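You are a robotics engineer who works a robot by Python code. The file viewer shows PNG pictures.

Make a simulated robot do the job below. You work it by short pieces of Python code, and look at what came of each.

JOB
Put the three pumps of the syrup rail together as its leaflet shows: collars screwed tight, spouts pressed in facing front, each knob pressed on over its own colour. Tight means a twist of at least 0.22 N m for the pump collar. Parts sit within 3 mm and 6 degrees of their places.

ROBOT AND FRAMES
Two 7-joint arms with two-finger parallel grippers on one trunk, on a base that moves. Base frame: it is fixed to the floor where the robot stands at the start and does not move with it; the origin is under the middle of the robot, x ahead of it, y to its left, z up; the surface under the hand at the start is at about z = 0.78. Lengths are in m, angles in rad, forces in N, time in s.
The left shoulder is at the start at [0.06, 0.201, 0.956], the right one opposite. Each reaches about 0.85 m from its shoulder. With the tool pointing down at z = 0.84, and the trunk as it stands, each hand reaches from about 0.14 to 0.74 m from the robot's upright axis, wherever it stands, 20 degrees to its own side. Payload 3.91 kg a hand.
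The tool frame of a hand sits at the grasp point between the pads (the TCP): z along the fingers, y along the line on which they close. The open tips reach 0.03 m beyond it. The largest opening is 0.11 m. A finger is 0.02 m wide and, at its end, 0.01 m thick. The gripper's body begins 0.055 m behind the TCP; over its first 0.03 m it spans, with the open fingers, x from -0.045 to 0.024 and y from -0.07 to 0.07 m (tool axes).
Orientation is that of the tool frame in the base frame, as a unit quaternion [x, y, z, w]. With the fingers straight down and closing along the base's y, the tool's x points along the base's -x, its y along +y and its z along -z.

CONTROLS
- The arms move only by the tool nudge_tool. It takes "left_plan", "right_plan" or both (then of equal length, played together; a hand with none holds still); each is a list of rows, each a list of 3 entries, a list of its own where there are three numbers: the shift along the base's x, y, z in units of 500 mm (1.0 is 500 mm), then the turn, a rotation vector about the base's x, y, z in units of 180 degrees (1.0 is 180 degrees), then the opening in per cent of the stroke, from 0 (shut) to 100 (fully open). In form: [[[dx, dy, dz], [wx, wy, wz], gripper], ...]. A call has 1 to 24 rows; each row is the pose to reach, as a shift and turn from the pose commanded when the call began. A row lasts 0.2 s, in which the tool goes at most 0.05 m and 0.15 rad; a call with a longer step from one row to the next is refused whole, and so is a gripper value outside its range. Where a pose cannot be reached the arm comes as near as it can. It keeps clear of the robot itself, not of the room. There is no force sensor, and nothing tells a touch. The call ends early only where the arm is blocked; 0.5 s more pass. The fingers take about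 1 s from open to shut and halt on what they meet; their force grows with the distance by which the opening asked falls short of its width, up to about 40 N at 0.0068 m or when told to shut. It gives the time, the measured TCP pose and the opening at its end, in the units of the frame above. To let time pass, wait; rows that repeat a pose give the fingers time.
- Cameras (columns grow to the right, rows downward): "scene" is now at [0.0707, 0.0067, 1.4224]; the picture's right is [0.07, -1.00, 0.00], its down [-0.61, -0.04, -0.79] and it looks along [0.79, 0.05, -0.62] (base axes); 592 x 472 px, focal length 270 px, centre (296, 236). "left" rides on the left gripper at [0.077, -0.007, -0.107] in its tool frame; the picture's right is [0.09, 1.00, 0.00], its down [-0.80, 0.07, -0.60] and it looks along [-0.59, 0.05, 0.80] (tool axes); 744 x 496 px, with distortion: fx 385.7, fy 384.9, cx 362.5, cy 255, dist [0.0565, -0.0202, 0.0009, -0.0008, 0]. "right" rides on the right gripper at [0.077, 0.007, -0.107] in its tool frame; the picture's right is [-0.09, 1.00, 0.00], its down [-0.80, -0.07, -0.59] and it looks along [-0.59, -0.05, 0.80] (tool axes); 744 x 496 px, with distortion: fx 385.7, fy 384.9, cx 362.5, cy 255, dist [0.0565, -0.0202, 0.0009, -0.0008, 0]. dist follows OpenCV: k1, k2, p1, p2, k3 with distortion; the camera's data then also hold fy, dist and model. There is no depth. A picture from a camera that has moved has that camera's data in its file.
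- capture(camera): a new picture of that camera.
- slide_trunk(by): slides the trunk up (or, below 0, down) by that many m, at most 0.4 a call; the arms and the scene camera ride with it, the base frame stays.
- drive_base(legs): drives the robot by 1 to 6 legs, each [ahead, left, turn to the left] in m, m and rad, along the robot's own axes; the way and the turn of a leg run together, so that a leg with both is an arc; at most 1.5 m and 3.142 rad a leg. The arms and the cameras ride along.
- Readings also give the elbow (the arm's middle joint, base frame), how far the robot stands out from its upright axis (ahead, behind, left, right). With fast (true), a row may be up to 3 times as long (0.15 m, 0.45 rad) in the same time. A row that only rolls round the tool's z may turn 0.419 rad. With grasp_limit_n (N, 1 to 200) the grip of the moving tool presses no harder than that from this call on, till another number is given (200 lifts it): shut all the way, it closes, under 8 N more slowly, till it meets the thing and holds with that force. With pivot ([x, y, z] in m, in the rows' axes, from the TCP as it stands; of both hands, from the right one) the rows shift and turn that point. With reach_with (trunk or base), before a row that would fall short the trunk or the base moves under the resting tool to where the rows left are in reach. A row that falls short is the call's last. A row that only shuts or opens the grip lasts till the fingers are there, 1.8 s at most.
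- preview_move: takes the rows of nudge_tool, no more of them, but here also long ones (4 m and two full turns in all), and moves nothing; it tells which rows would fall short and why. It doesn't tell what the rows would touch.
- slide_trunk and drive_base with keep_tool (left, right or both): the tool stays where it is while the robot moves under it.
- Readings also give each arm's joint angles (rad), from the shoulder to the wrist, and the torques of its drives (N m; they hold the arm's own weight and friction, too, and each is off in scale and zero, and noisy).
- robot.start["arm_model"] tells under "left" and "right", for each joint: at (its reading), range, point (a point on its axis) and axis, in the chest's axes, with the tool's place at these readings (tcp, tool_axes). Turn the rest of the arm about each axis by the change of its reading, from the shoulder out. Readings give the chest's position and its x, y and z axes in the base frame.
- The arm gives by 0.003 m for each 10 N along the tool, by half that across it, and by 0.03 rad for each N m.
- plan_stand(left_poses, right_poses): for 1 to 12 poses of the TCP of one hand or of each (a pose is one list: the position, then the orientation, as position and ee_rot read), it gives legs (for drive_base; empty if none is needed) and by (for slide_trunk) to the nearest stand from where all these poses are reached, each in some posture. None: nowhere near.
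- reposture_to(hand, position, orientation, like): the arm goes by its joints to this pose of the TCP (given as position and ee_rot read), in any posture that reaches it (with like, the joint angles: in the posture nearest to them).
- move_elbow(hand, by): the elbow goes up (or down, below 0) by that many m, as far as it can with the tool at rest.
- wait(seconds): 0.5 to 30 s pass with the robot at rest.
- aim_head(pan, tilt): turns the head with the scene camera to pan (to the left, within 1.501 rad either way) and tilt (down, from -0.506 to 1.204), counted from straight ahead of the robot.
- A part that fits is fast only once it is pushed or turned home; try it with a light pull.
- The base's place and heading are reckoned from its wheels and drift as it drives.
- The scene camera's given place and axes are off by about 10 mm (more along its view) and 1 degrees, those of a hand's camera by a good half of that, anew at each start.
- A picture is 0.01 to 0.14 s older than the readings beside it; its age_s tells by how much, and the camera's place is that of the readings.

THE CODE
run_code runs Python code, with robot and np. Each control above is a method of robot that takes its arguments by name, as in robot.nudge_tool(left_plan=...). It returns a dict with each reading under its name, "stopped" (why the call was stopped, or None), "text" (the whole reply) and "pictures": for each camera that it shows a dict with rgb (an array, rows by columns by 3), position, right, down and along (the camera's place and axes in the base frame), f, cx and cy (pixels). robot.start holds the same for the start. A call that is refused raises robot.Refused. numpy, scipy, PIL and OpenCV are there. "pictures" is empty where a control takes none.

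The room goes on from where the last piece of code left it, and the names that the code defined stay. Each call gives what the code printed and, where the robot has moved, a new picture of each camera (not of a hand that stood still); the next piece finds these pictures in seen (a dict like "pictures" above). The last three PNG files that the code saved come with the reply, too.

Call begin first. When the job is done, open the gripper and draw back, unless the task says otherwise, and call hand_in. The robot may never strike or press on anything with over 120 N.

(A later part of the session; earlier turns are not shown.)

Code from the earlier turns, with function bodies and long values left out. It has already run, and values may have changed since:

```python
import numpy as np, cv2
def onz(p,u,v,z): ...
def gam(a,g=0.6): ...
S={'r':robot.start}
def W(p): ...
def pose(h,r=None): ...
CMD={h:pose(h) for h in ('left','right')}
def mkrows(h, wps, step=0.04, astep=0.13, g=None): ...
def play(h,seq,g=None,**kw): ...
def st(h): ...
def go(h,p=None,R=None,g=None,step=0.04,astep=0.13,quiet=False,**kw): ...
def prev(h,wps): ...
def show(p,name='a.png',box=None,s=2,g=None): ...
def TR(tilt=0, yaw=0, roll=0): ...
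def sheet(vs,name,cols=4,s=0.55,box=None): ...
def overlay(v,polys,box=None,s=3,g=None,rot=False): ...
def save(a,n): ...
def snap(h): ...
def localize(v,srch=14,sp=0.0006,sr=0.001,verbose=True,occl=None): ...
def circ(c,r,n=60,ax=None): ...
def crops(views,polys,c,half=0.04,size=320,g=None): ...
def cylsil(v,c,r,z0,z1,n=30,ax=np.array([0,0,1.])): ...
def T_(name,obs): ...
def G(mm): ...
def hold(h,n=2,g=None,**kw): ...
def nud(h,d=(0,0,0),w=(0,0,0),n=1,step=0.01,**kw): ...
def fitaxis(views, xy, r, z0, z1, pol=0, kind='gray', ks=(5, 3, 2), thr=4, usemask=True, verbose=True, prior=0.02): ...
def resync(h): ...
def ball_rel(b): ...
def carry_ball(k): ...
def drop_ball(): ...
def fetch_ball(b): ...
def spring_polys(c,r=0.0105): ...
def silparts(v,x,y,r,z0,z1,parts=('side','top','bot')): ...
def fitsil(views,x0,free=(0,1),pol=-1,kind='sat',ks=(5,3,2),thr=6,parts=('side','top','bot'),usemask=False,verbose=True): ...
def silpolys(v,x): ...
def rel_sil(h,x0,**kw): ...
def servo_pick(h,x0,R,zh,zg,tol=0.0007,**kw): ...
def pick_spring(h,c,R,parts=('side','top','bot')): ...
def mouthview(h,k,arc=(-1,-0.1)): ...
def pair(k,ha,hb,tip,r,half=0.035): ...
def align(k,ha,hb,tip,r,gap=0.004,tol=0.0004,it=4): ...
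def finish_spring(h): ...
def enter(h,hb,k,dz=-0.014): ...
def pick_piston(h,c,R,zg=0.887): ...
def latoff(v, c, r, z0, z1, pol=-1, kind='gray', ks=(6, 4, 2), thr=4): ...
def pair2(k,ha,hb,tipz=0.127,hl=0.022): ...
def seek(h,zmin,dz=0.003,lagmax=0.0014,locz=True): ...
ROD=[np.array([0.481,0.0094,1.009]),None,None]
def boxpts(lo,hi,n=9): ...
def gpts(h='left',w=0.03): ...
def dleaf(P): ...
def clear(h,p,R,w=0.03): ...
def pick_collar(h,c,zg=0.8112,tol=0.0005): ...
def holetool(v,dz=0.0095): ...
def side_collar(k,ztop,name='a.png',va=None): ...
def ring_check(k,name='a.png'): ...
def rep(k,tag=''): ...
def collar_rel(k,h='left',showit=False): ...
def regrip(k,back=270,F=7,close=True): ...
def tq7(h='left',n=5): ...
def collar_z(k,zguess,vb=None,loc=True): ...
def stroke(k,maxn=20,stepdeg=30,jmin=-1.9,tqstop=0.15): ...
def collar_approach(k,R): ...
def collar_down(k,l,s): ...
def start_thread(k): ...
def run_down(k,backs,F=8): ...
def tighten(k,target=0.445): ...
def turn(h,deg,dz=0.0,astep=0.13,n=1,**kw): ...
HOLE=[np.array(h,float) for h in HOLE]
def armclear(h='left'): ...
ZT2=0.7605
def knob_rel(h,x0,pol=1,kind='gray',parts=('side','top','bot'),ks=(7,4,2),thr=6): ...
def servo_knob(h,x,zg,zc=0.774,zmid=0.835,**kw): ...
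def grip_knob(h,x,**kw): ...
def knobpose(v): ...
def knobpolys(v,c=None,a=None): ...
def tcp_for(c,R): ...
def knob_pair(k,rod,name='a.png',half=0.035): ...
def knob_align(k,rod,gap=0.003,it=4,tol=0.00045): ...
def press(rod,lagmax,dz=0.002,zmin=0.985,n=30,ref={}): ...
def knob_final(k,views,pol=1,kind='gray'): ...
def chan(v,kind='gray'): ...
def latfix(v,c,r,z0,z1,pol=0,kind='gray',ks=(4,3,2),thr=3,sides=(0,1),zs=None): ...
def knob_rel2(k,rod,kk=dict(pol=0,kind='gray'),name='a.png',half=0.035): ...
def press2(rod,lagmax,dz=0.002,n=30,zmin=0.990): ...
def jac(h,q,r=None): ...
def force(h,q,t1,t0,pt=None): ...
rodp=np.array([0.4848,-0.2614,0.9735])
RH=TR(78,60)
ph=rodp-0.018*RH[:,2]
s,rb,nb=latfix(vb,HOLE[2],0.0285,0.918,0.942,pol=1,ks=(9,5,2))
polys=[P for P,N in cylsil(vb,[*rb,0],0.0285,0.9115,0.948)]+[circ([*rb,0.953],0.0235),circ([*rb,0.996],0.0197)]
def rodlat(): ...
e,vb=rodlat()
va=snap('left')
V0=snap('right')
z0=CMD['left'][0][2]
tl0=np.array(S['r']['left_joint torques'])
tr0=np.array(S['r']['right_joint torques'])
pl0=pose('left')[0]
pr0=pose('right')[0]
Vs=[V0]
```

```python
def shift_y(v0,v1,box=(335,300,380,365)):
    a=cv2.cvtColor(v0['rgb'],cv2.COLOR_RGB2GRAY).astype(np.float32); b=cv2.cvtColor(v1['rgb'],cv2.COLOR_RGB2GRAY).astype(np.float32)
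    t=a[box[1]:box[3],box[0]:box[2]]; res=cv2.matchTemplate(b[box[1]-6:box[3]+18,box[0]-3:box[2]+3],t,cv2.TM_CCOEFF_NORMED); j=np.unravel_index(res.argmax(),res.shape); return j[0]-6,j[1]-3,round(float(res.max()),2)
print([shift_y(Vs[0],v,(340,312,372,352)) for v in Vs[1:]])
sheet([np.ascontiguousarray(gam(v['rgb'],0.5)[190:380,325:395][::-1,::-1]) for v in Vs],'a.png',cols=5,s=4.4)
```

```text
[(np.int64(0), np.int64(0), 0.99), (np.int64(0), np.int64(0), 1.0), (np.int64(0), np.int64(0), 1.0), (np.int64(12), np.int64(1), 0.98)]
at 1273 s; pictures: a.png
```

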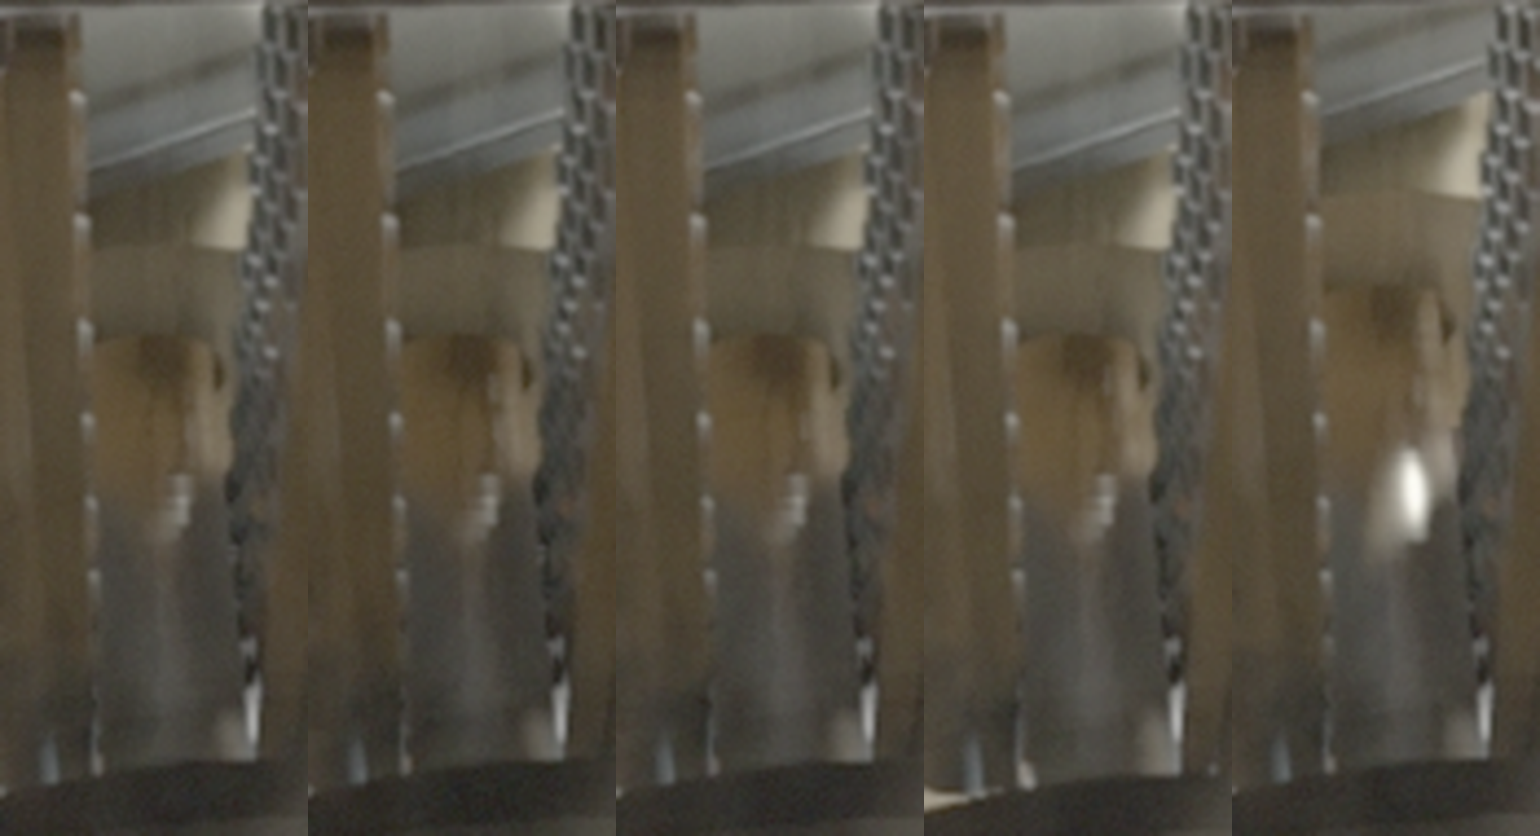

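```python
hold('right',2,g=G(28))
zfree=z0   # commanded height at which the seated knob is about force-free
nud('left',[0,0,zfree-CMD['left'][0][2]],step=0.002,n=1); t0=[-2.9,-17.0,1.0,-6.5,-0.3,-0.39,0.03]
Vp=[snap('right')]
for i in range(4):
    nud('left',[0,0,-0.003],step=0.0015,n=1); r=S['r']; Vp.append(snap('right'))
    print('cmd down %.1f'%((zfree-CMD['left'][0][2])*1000),'tcp z',pose('left')[0][2].round(4),'F',force('left',r['left_joint angles'],r['left_joint torques'],t0)[:3],shift_y(Vp[0],Vp[-1],(345,312,372,352)))
nud('left',[0,0,zfree-CMD['left'][0][2]],step=0.003,n=2)
hold('right',1,g=G(18)); hold('right',3,g=0,grasp_limit_n=14)
Vs2=[snap('right')]; tl0=np.array(S['r']['left_joint torques']); pl0=pose('left')[0]
for i in range(2):
    nud('left',[0,0,0.0015],step=0.0015,n=2); r=S['r']; Vs2.append(snap('right'))
    print('cmd up %.1f'%((CMD['left'][0][2]-zfree)*1000),'left rose %.1f'%((pose('left')[0][2]-pl0[2])*1000),'F left',force('left',r['left_joint angles'],r['left_joint torques'],tl0)[:3],shift_y(Vs2[0],Vs2[-1],(340,312,372,352)),'vs first seating',shift_y(Vs[0],Vs2[-1],(340,312,372,352)))
nud('left',[0,0,zfree-CMD['left'][0][2]],step=0.0015,n=1); hold('right',3,g=G(30))
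```

```text
cmd down 3.0 tcp z 1.03 F [ 1.44 -1.46  7.13] (np.int64(1), np.int64(0), 0.98)
cmd down 6.0 tcp z 1.0302 F [ 0.51 -0.26 12.68] (np.int64(1), np.int64(2), 0.98)
cmd down 9.0 tcp z 1.0302 F [ 2.32 -1.45 17.97] (np.int64(1), np.int64(1), 0.98)
cmd down 12.0 tcp z 1.0301 F [ 2.73 -2.12 23.78] (np.int64(0), np.int64(2), 0.98)
cmd up 1.5 left rose -0.3 F left [ 1.   -2.26 -2.28] (np.int64(0), np.int64(0), 0.99) vs first seating (np.int64(3), np.int64(0), 0.99)
cmd up 3.0 left rose 1.0 F left [-2.09  3.51 -4.46] (np.int64(0), np.int64(0), 0.99) vs first seating (np.int64(3), np.int64(0), 0.99)
at 1285 s; pictures: scene, right, left
```

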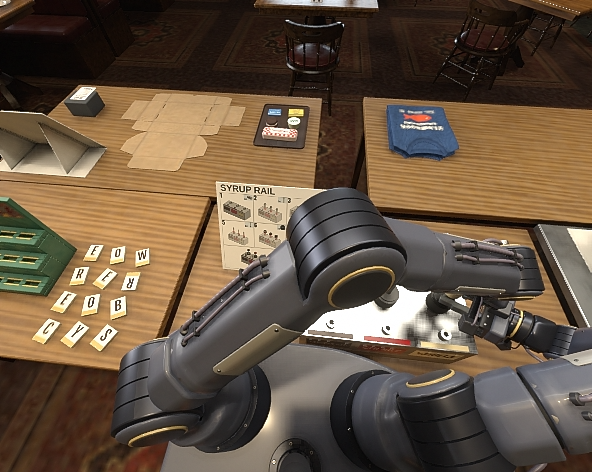

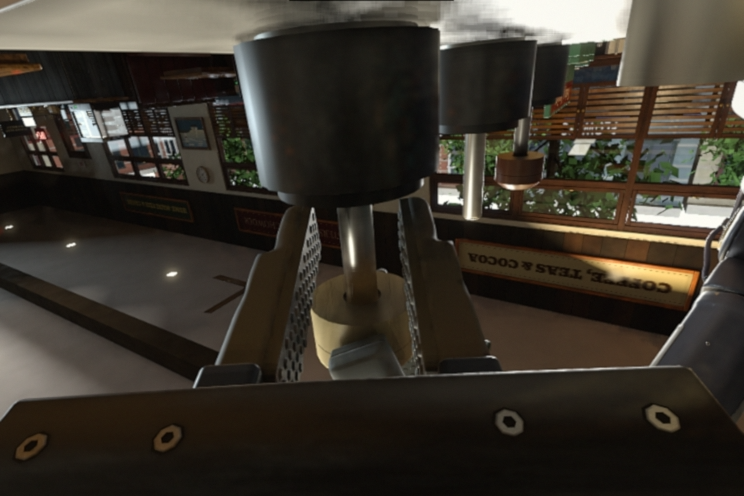

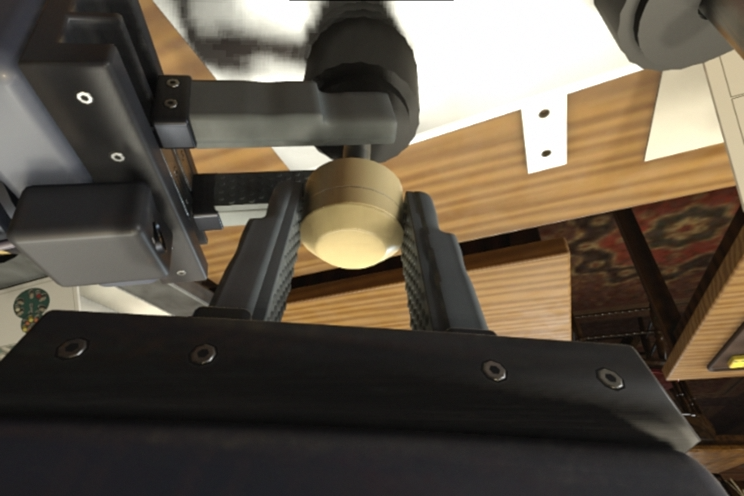

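```python
def sh2(v0,v1,box,m=8):
    a=cv2.cvtColor(v0['rgb'],cv2.COLOR_RGB2GRAY).astype(np.float32); b=cv2.cvtColor(v1['rgb'],cv2.COLOR_RGB2GRAY).astype(np.float32)
    a=cv2.resize(a[box[1]:box[3],box[0]:box[2]],None,fx=4,fy=4,interpolation=cv2.INTER_CUBIC); b=cv2.resize(b[box[1]-m:box[3]+m,box[0]-m:box[2]+m],None,fx=4,fy=4,interpolation=cv2.INTER_CUBIC)
    res=cv2.matchTemplate(b,a,cv2.TM_CCOEFF_NORMED); j=np.unravel_index(res.argmax(),res.shape); return j[0]/4-m,j[1]/4-m,round(float(res.max()),2)
print('knob',sh2(Vs[0],Vs2[0],(340,312,372,352)),'collar',sh2(Vs[0],Vs2[0],(400,160,450,200)),'collar bottom',sh2(Vs[0],Vs2[0],(228,20,300,70)))
go('right',ph-0.06*RH[:,2]+[0,0,0.001],RH,step=0.01,quiet=True)
nud('left',[0,0,-0.012],step=0.002,n=2); r=S['r']; print('F',force('left',r['left_joint angles'],r['left_joint torques'],t0)[:3])
nud('left',[0,0,0.0113],step=0.003,n=1); hold('left',3,g=G(56)); nud('left',[0,0,0.075],step=0.015,n=1)
go('right',ph-0.14*RH[:,2]+[0,0,0.04],RH,step=0.015,quiet=True,grasp_limit_n=40,g=100)
go('right',[0.43,-0.435,1.068],TR(47,72),step=0.02)
vb=localize(snap('right'),verbose=False); va=snap('left'); knob_final(2,[va,vb])
```

```text
knob (np.float64(2.75), np.float64(0.5), 0.98) collar (np.float64(0.25), np.float64(1.0), 0.97) collar bottom (np.float64(3.75), np.float64(-1.5), 0.99)
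F [ 1.1   1.49 22.12]
right p [ 0.4324 -0.4347  1.0688] err mm [2.4 0.3 0.8] deg [-0.1 -0.  -0.1] w 0.1096 q [1.141, 0.394, -0.049, 1.506, 0.4, 1.569, -2.552] tq [-2.07, -12.74, 1.33, -3.47, 0.38, 0.82, -0.03]
at 1296 s; pictures: scene, right, left, a.png
```

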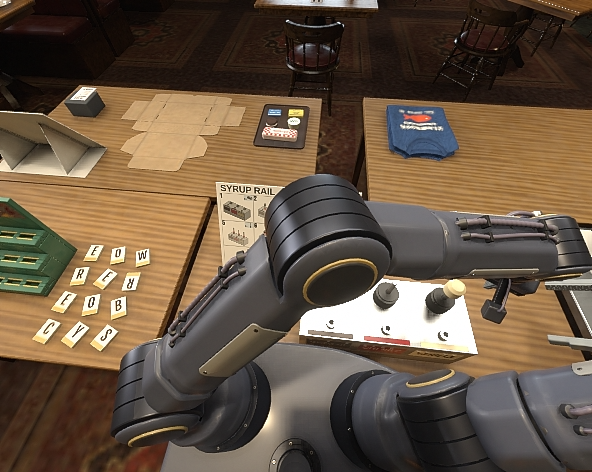

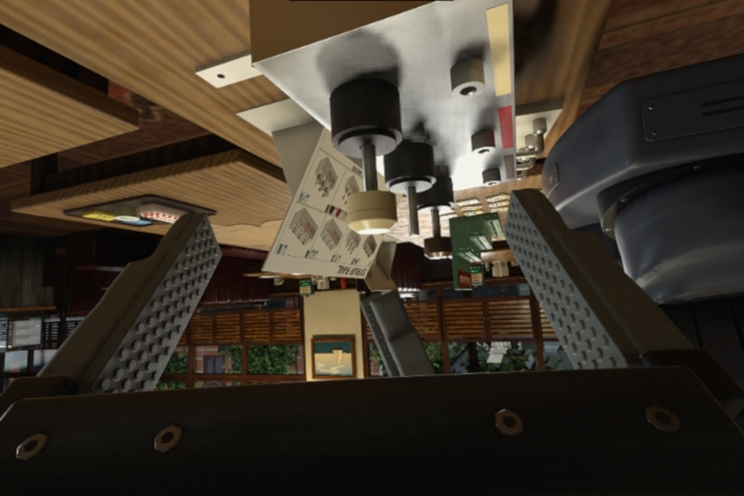

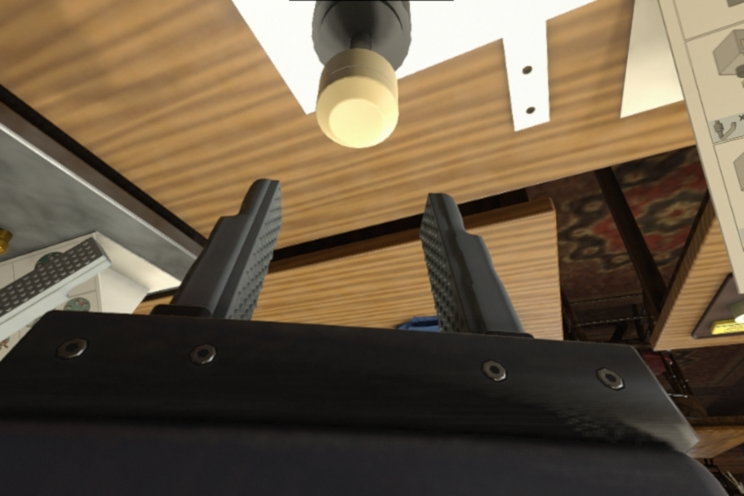

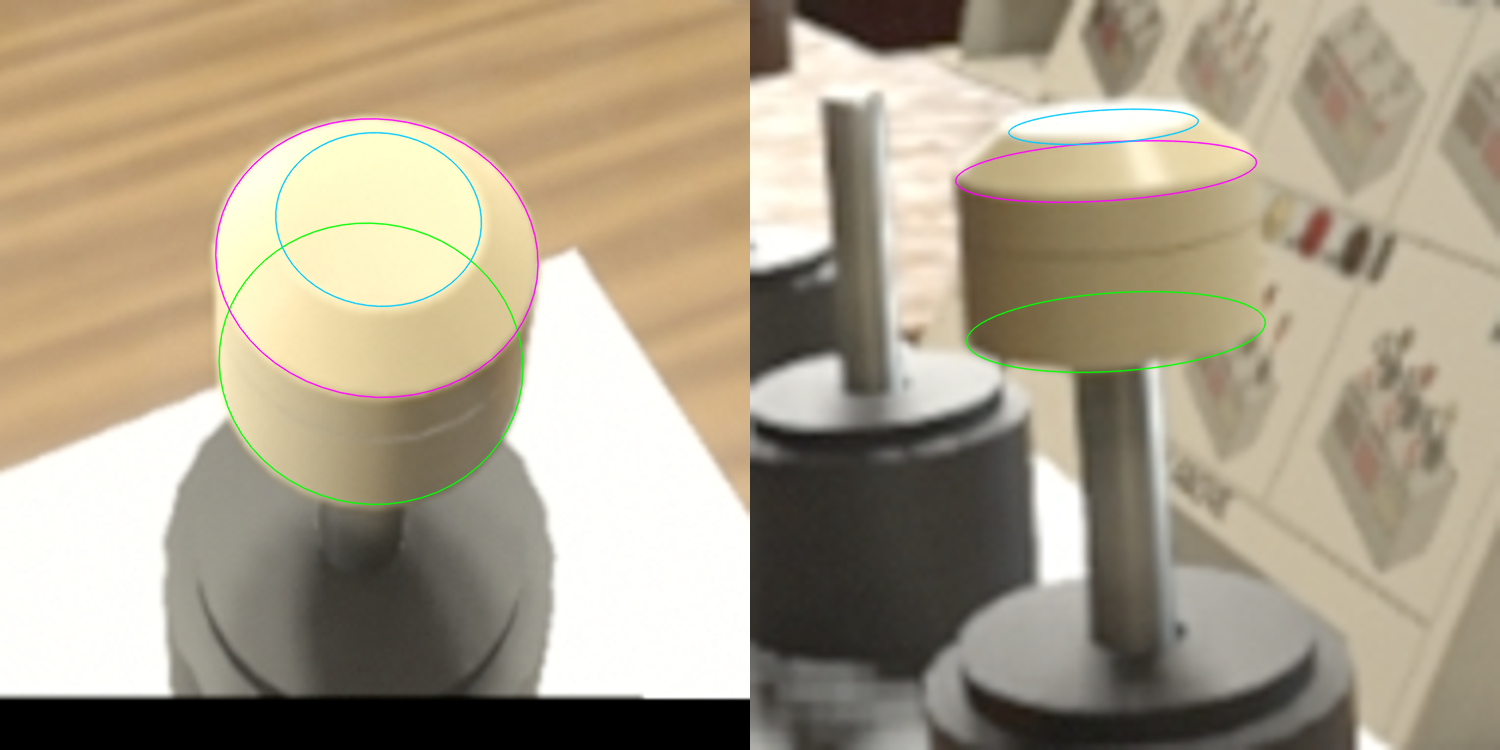

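```python
go('left',[0.52,-0.05,1.12],TR(20,-40,0),quiet=True); go('left',[0.58,0.33,1.12],TR(25,-62,0)); resync('left')
go('right',[0.43,-0.435,1.11],TR(47,72),quiet=True); go('right',[0.43,-0.30,1.11],TR(47,72),quiet=True); go('right',[0.43,-0.30,1.075],TR(47,72))
RR=TR(40,-62,0)
path=[[0.70,0.48,1.08],[0.77,0.47,0.95],[0.78,0.46,0.86],[0.80,0.41,0.845],[0.821,0.352,0.835],[0.823,0.3495,0.7925]]
for a,b in zip(path[:-1],path[1:]):
    for t in (0.5,1): 
        p=np.array(a)*(1-t)+np.array(b)*t; print(p.round(3),clear('left',p,RR,0.056))
prev('left',[(p,RR) for p in path])
play('left',mkrows('left',[(p,RR) for p in path[:3]],0.025)); hold('left',1); st('left'); armclear()
```

```text
left p [0.5826 0.3285 1.1189] err mm [ 2.6 -1.5 -1.1] deg [-0.   0.3 -0.2] w 0.0567 q [0.274, 0.169, 0.061, 1.859, 0.089, 0.937, -1.389] tq [-3.35, -8.69, 2.56, -5.84, 0.23, -0.23, 0.04]
resync left [ 0.9 -0.  -0.9]
right p [ 0.4313 -0.3018  1.0754] err mm [ 1.3 -1.8  0.4] deg [-0.  -0.2 -0. ] w 0.1096 q [1.023, 0.143, 0.005, 1.979, 0.449, 1.306, -2.496] tq [-1.73, -9.38, 1.2, -2.78, 0.27, 0.74, -0.06]
[0.735 0.475 1.015] {'fing': 64, 'body': 116, 'wrist': 148, 'cam': 185}
[0.77 0.47 0.95] {'fing': 75, 'body': 76, 'wrist': 114, 'cam': 161}
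[0.775 0.465 0.905] {'fing': 89, 'body': 67, 'wrist': 109, 'cam': 155}
[0.78 0.46 0.86] {'fing': 103, 'body': 69, 'wrist': 111, 'cam': 153}
[0.79  0.435 0.852] {'fing': 93, 'body': 56, 'wrist': 93, 'cam': 133}
[0.8   0.41  0.845] {'fing': 86, 'body': 46, 'wrist': 81, 'cam': 116}
[0.81  0.381 0.84 ] {'fing': 86, 'body': 45, 'wrist': 66, 'cam': 99}
[0.821 0.352 0.835] {'fing': 96, 'body': 56, 'wrist': 52, 'cam': 85}
[0.822 0.351 0.814] {'fing': 108, 'body': 68, 'wrist': 59, 'cam': 92}
[0.823 0.35  0.792] {'fing': 120, 'body': 80, 'wrist': 66, 'cam': 99}
every row is in reach
left p [0.7806 0.4608 0.8572] err mm [ 0.6  0.8 -2.8] deg [ 0.2 -0.1 -0. ] w 0.0567 q [0.609, 1.246, 0.094, 0.744, 0.356, 1.075, -1.892] tq [-6.26, -18.65, 2.67, -5.76, 0.53, 0.26, 0.0]
elbow [0.47  0.48  1.186] wrist [0.718 0.577 1.015] forearm axis to leaflet mm 203 {'fing': 105, 'body': 70, 'wrist': 112, 'cam': 154}
at 1309 s; pictures: scene, right, left
```

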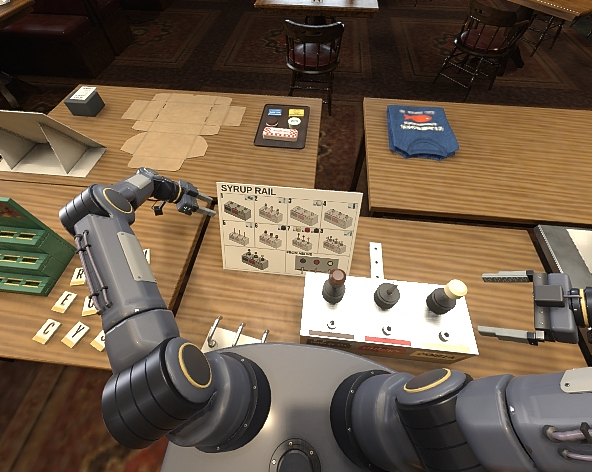

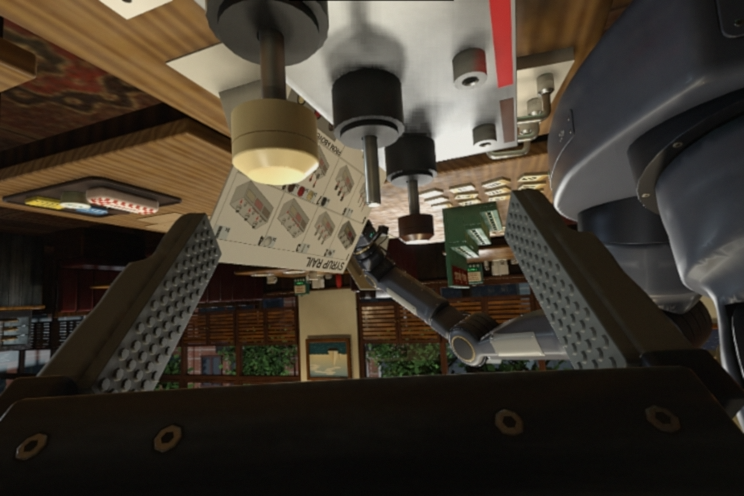

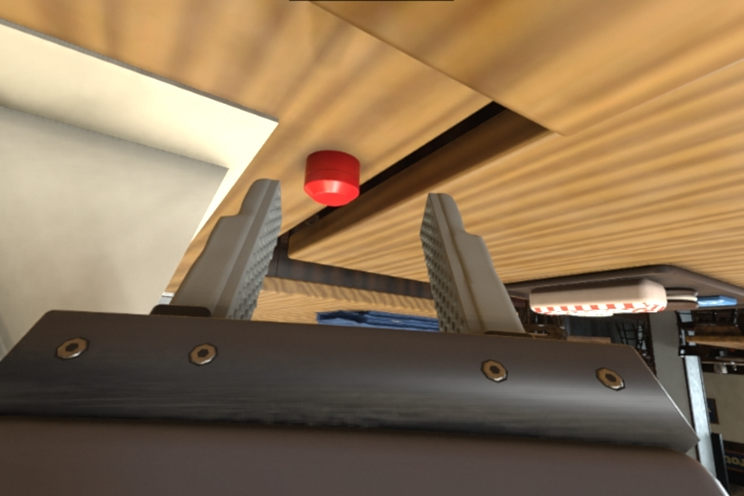

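```python
v1=snap('left')
go('left',path[3],RR,step=0.015,quiet=True); hold('left',1); armclear(); v2=snap('left')
KR=dict(pol=1,kind='gr')
v,x=knob_rel('left',[0.829,0.338],ks=(10,6,3,2),parts=('side','bot'),**KR); print(x.round(4))
go('left',[x[0]-0.0075,x[1]+0.014,0.837],RR,step=0.012,quiet=True); hold('left',1); armclear()
v,x=knob_rel('left',x,ks=(10,6,3,2),parts=('side','bot'),**KR); print(x.round(4))
sheet([v2['rgb'],overlay(v,silpolys(v,x),None,1)],'a.png',cols=2,s=1)
```

```text
elbow [0.488 0.457 1.182] wrist [0.738 0.525 1.001] forearm axis to leaflet mm 151 {'fing': 86, 'body': 46, 'wrist': 81, 'cam': 116}
[0.8309 0.3379 0.0197 0.7605 0.782 ]
elbow [0.507 0.428 1.175] wrist [0.761 0.466 0.995] forearm axis to leaflet mm 93 {'fing': 96, 'body': 56, 'wrist': 50, 'cam': 83}
[0.8299 0.3369 0.0197 0.7605 0.782 ]
at 1312 s; pictures: scene, left, a.png
```

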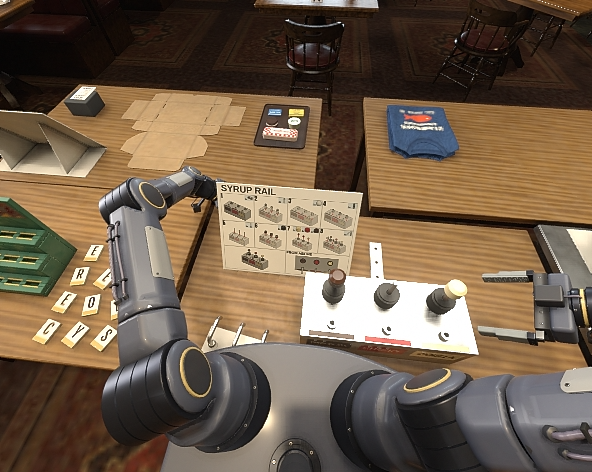

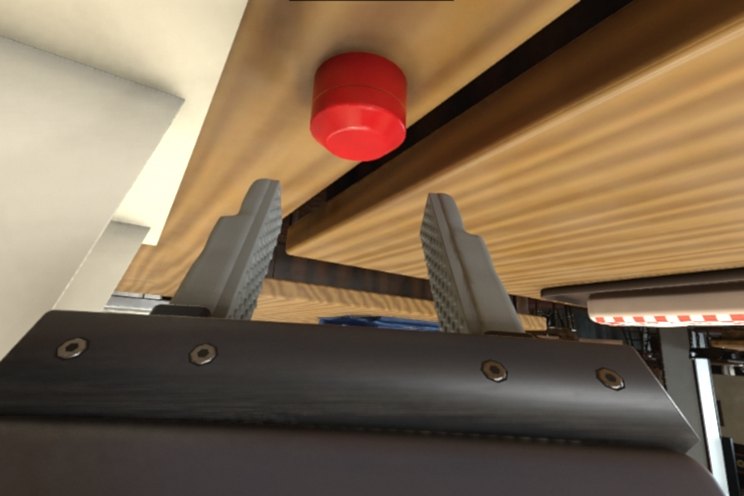

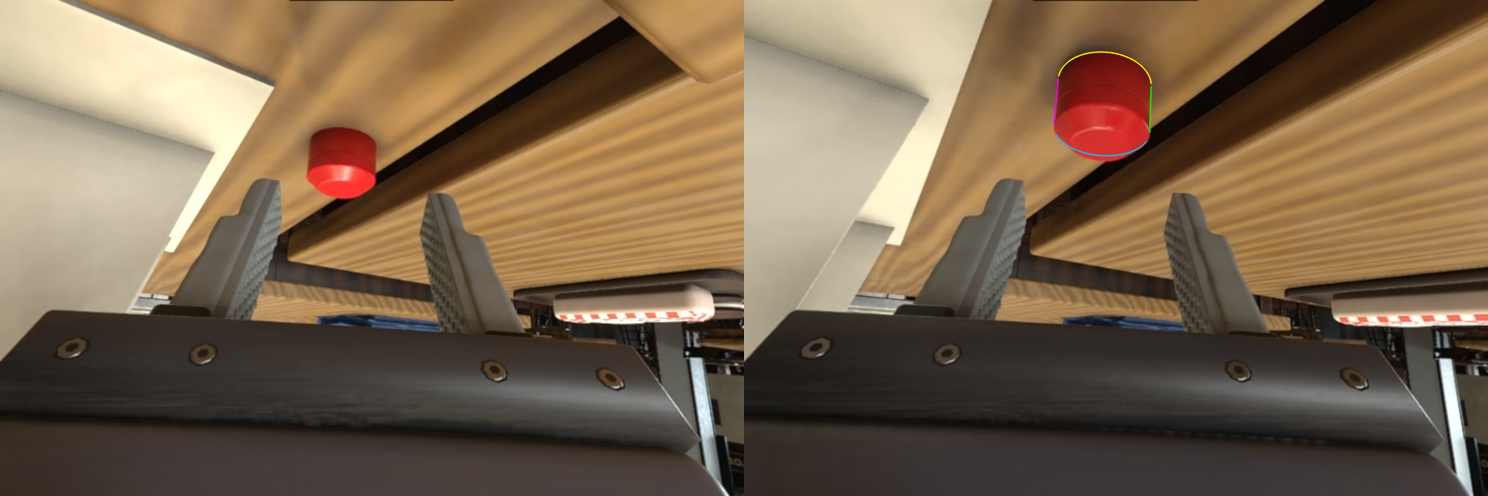

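```python
Xc=T_('left table corner',[(v1,565,135),(v2,706,83)])
for zt in (Xc[2],0.78,0.79):
    print('z',round(zt,3),'far table near-top edge:',[onz(vv,*px,zt).round(3).tolist() for vv,px in ((v,(700,30)),(v,(500,137)),(v2,(640,92)),(v2,(450,182)),(v1,(520,143)))])
print('left table right edge',[onz(vv,*px,Xc[2]).round(3).tolist() for vv,px in ((v1,(330,10)),(v1,(495,100)),(v2,(610,5)))])
print('own far edge',[onz(vv,*px,ZT2).round(3).tolist() for vv,px in ((v,(570,8)),(v,(420,120)),(v2,(610,22)))])
P=gpts('left',0.056); p=np.array([x[0]-0.006,x[1]+0.0115,0.7925])
for k in P:
    Q=p+P[k]@RR.T; print(k,'min z',Q[:,2].min().round(3),'max x',Q[:,0].max().round(3),'max y',Q[:,1].max().round(3),'min z where y>0.47',Q[Q[:,1]>0.47][:,2].min().round(3) if (Q[:,1]>0.47).any() else None)
```

```text
left table corner [0.8628 0.4899 0.799 ] [[-0.1, -0.5], [0.2, 0.7]]
z 0.799 far table near-top edge: [[0.854, 0.439, 0.799], [0.855, 0.387, 0.799], [0.853, 0.479, 0.799], [0.854, 0.402, 0.799], [0.854, 0.475, 0.799]]
z 0.78 far table near-top edge: [[0.88, 0.432, 0.78], [0.881, 0.366, 0.78], [0.882, 0.467, 0.78], [0.884, 0.371, 0.78], [0.883, 0.455, 0.78]]
z 0.79 far table near-top edge: [[0.866, 0.436, 0.79], [0.868, 0.377, 0.79], [0.867, 0.473, 0.79], [0.869, 0.387, 0.79], [0.868, 0.466, 0.79]]
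left table right edge [[0.754, 0.488, 0.799], [0.822, 0.489, 0.799], [0.817, 0.489, 0.799]]
own far edge [[0.864, 0.407, 0.76], [0.866, 0.333, 0.76], [0.864, 0.468, 0.76]]
fing min z 0.762 max x 0.876 max y 0.408 min z where y>0.47 None
body min z 0.815 max x 0.882 max y 0.451 min z where y>0.47 None
wrist min z 0.829 max x 0.841 max y 0.51 min z where y>0.47 0.887
cam min z 0.797 max x 0.801 max y 0.511 min z where y>0.47 0.797
at 1312 s; pictures: none, as the robot has not moved
```

```python
hold('left',2,g=G(51))
v,x=servo_knob('left',x,0.7928,zc=0.7773,zmid=0.818,parts=('side','bot'),**KR); armclear(); print('camera at',v['position'].round(3))
```

```text
knob [0.8299 0.3368] err mm [ 1.3 -2.1] tcp z 0.8372
  knob [0.8311 0.3374] err mm [-0.  -0.1] tcp z 0.8166
  knob [0.8311 0.3374] err mm [-0.  -0.2] tcp z 0.8166
  knob [0.8316 0.3374] err mm [1.1 0.2] tcp z 0.7936
  knob [0.8308 0.3388] err mm [-0.4  1.8] tcp z 0.7928
  knob [0.8295 0.3378] err mm [-0.6 -1.4] tcp z 0.7934
left p [0.8256 0.3502 0.7935] err mm [ 0.4 -0.9  0.1] deg [ 0. -0. -0.] w 0.0515 q [0.459, 1.45, 0.112, 0.653, 0.347, 0.911, -1.799] tq [-6.62, -18.75, 2.47, -4.92, 0.49, 0.09, 0.0]
elbow [0.511 0.422 1.136] wrist [0.764 0.467 0.951] forearm axis to leaflet mm 90 {'fing': 123, 'body': 81, 'wrist': 67, 'cam': 101}
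camera at [0.761 0.463 0.825]
at 1318 s; pictures: scene, left, b.png
```

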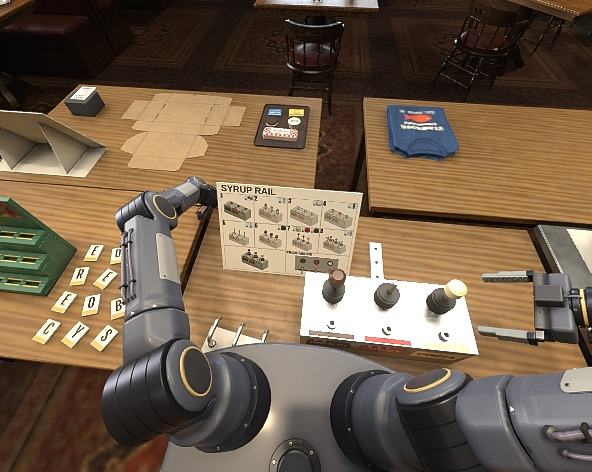

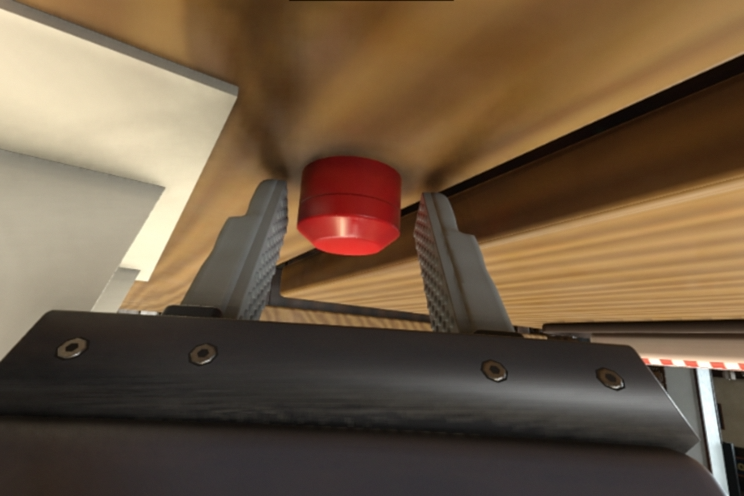

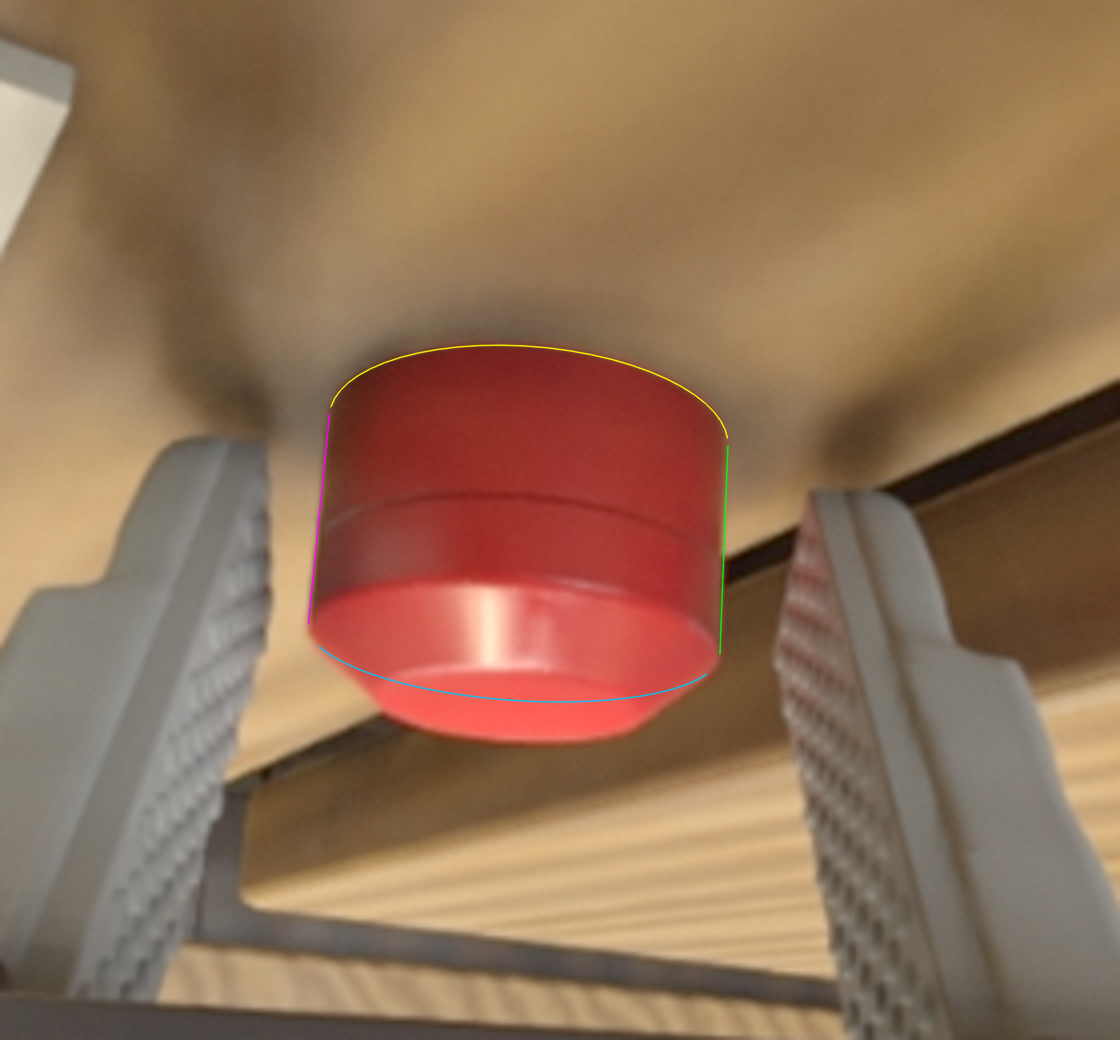

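```python
grip_knob('left',x,parts=('side','bot'),**KR)
play('left',mkrows('left',[([0.822,0.355,0.84],RR),([0.80,0.41,0.865],RR),([0.78,0.46,0.89],RR),([0.77,0.47,0.96],RR),([0.68,0.48,1.09],RR)],0.02)); st('left')
RP1=TR(40,-40,0)
r=prev('left',[([0.55,0.25,1.12],TR(40,-50,0)),([0.50,0.0,1.11],RP1),(tcp_for([0.4835,-0.126,1.06],RP1),RP1),(tcp_for([0.4835,-0.126,0.98],RP1),RP1)])
```

```text
left p [0.8243 0.3503 0.7941] err mm [-0.9 -0.8  0.7] deg [-0.  -0.4  0. ] w 0.0385 q [0.466, 1.445, 0.12, 0.665, 0.349, 0.904, -1.812] tq [-6.65, -19.13, 2.89, -4.8, 0.62, 0.11, -0.05]
knob bottom in tool mm [10.4  0.2 34.8] axis [-0.645  0.006 -0.764]
left p [0.8256 0.3509 0.8227] err mm [ 0.3 -0.2 -0.7] deg [-0.  -0.4  0. ] w 0.0385 q [0.454, 1.368, 0.12, 0.738, 0.346, 0.899, -1.789] tq [-7.02, -18.43, 2.71, -5.27, 0.51, 0.19, 0.06]
left p [0.6795 0.4814 1.0903] err mm [-0.5  1.4  0.3] deg [0.  0.1 0.1] w 0.0385 q [0.661, 0.588, 0.119, 1.234, 0.356, 1.23, -1.815] tq [-4.03, -15.89, 2.99, -5.88, 0.65, 0.23, -0.07]
every row is in reach
at 1327 s; pictures: scene, left, a.png
```

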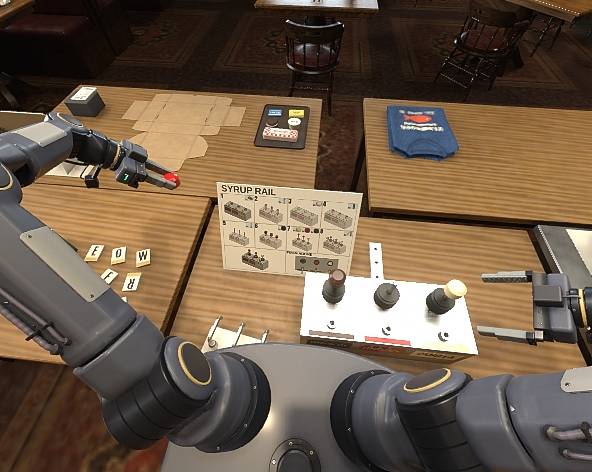

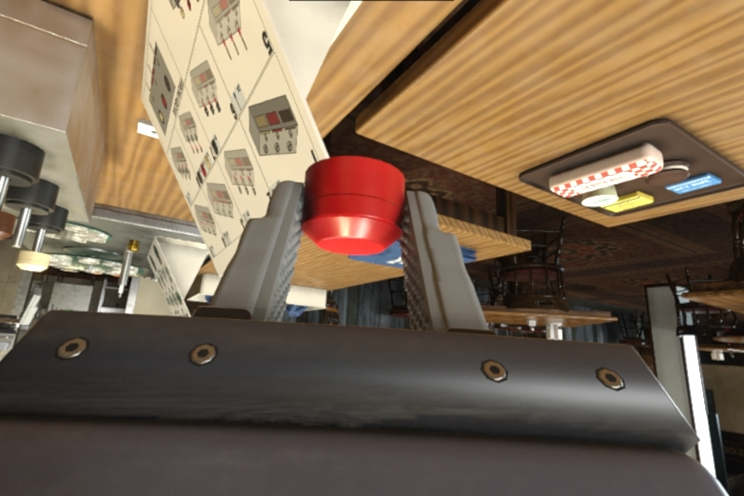

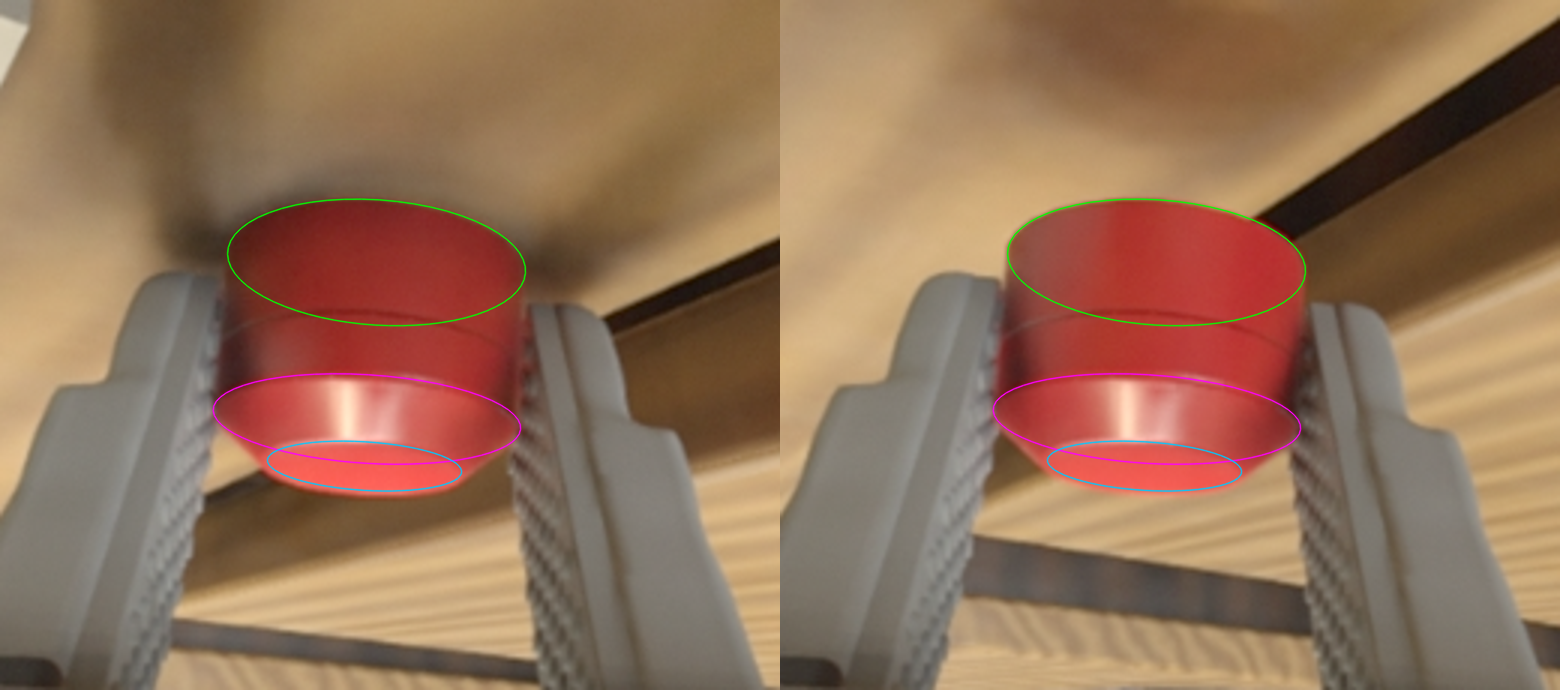

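```python
RP1=TR(40,-35,0)
play('left',mkrows('left',[([0.55,0.25,1.12],TR(40,-50,0)),([0.50,0.0,1.11],RP1),(tcp_for([0.4835,-0.126,1.07],RP1),RP1)],0.03))
go('left',tcp_for([0.4835,-0.126,1.035],RP1),RP1,step=0.012); hold('left',1)
va=localize(snap('left')); vb=localize(snap('right'))
xr=fitaxis([va,vb],[0.4835,-0.126],0.006,0.97,1.005,usemask=False,ks=(4,3,2),prior=0.005)
rod=np.array([xr[0]+xr[2]*0.039,xr[1]+xr[3]*0.039,1.009]); print(rod)
va,vb,c,a=knob_pair(1,rod,'b.png')
```

```text
left p [ 0.4714 -0.1192  1.0653] err mm [-0.2 -1.3 -3. ] deg [ 0.2  0.  -0. ] w 0.0385 q [-1.201, 0.731, -0.079, 1.995, -1.365, 0.415, 1.709] tq [-2.36, -10.96, 0.85, -5.55, -0.24, 0.14, -0.03]
loc n 17 d mm [-0.37  0.82  0.28] deg [0.05 0.   0.02] res 0.1
loc n 42 d mm [ 0.54 -0.08 -0.41] deg [-0.04  0.01 -0.04] res 0.09
axis xy [ 0.4822 -0.1264] tilt deg [0.31 0.37] dia 9.91 [(14, 0.49), (38, 0.18), (40, 0.2), (40, 0.15)]
[ 0.4824 -0.1261  1.009 ]
knob bottom [ 0.4832 -0.1261  1.0339] tilt deg [ 0.48 -0.05] n 17 43 vs rod mm [ 0.8 -0.  24.9]
at 1335 s; pictures: scene, left, b.png
```

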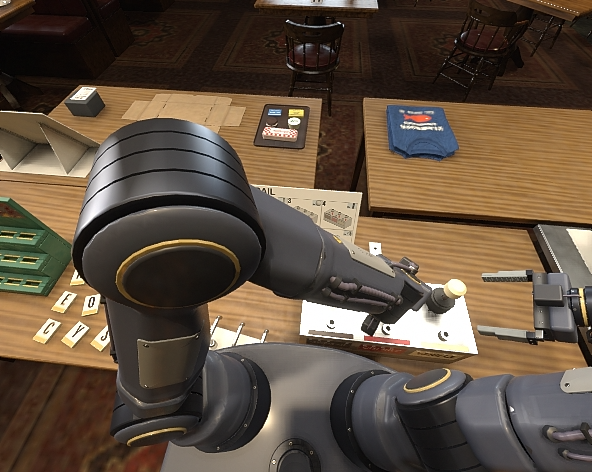

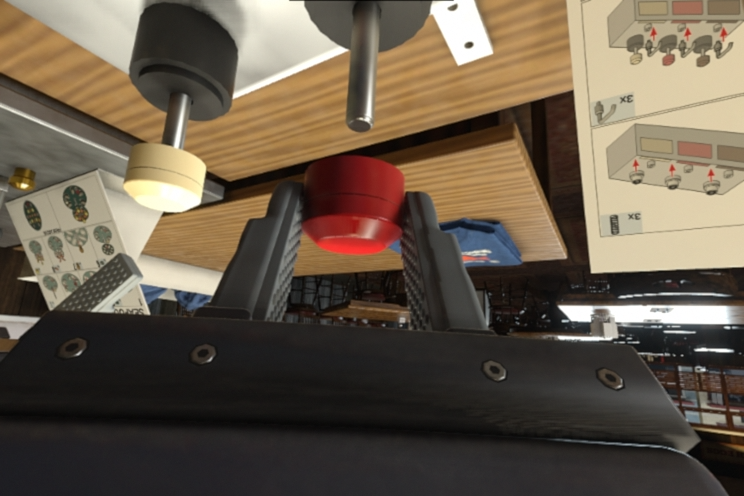

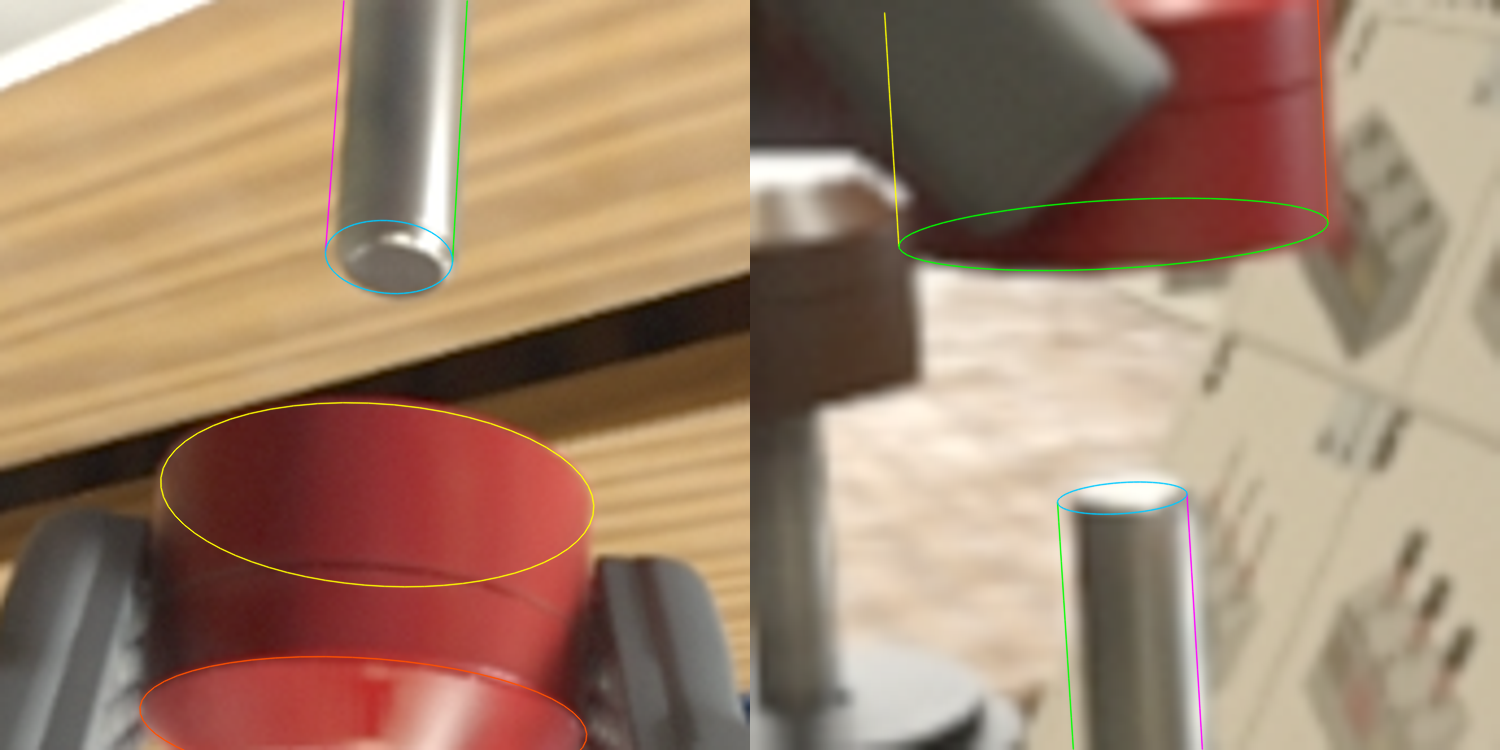

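```python
def knob_rel2(k,rod,kk=dict(pol=0,kind='gray'),name='a.png',half=0.035,sa_=(1,),sb_=(0,)):
    va=localize(snap('left'),verbose=False); vb=localize(snap('right'),verbose=False); c,a=knobpose(va)
    sa,ra,na=latfix(va,rod,0.00585,0.968,min(c[2]-0.014,1.003),ks=(6,4,2),pol=1,sides=sa_); la=(c[:2]-ra)@sa
    sb,rb,nb=latfix(vb,rod,0.00585,0.972,min(c[2]-0.007,1.005),ks=(4,3,2),pol=1,sides=sb_)
    _,kb,nk=latfix(vb,c,0.0197,c[2]+0.001,c[2]+0.007,ks=(4,3,2),**kk); lb=(kb-rb)@sb
    off=np.linalg.solve(np.array([sa,sb]),[la,lb]); print('lat own %.2f side %.2f'%(la*1000,lb*1000),'off',(off*1000).round(2),'gap %.1f'%((c[2]-rod[2])*1000),na,nb,nk)
    pa=[P for P,N in cylsil(va,[*ra,0],0.0059,0.955,rod[2])]+[circ([*ra,rod[2]],0.006)]+knobpolys(va)[:2]
    cb=np.array([*kb,c[2]]); pb=[P for P,N in cylsil(vb,[*rb,0],0.0059,0.955,rod[2])]+[circ([*rb,rod[2]],0.006)]+[P for P,N in cylsil(vb,cb,0.0197,0,0.0215)]+[circ(cb,0.0197)]
    mid=np.array([rod[0],rod[1],(rod[2]+c[2])/2])
    sheet(crops([va],pa,mid,half,750,0.7)+[np.ascontiguousarray(i[::-1,::-1]) for i in crops([vb],pb,mid,half,750,0.7)],name,cols=2,s=1)
    return off,c[2]-rod[2],va
rod=rod+[0.0011,0.0002,0]; ROD[1]=rod
nud('left',[-0.0003,0.0006,-0.0215],w=[0,-0.3,0],step=0.007,n=2)
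off,gap,va=knob_rel2(1,rod,kk=dict(pol=1,kind='gr'))
```

```text
lat own 1.17 side -1.45 off [1.64 0.3 ] gap 4.1 [(27, 0.01)] [(30, -0.02)] [(30, 0.34), (30, 0.4)]
at 1336 s; pictures: scene, left, a.png
```

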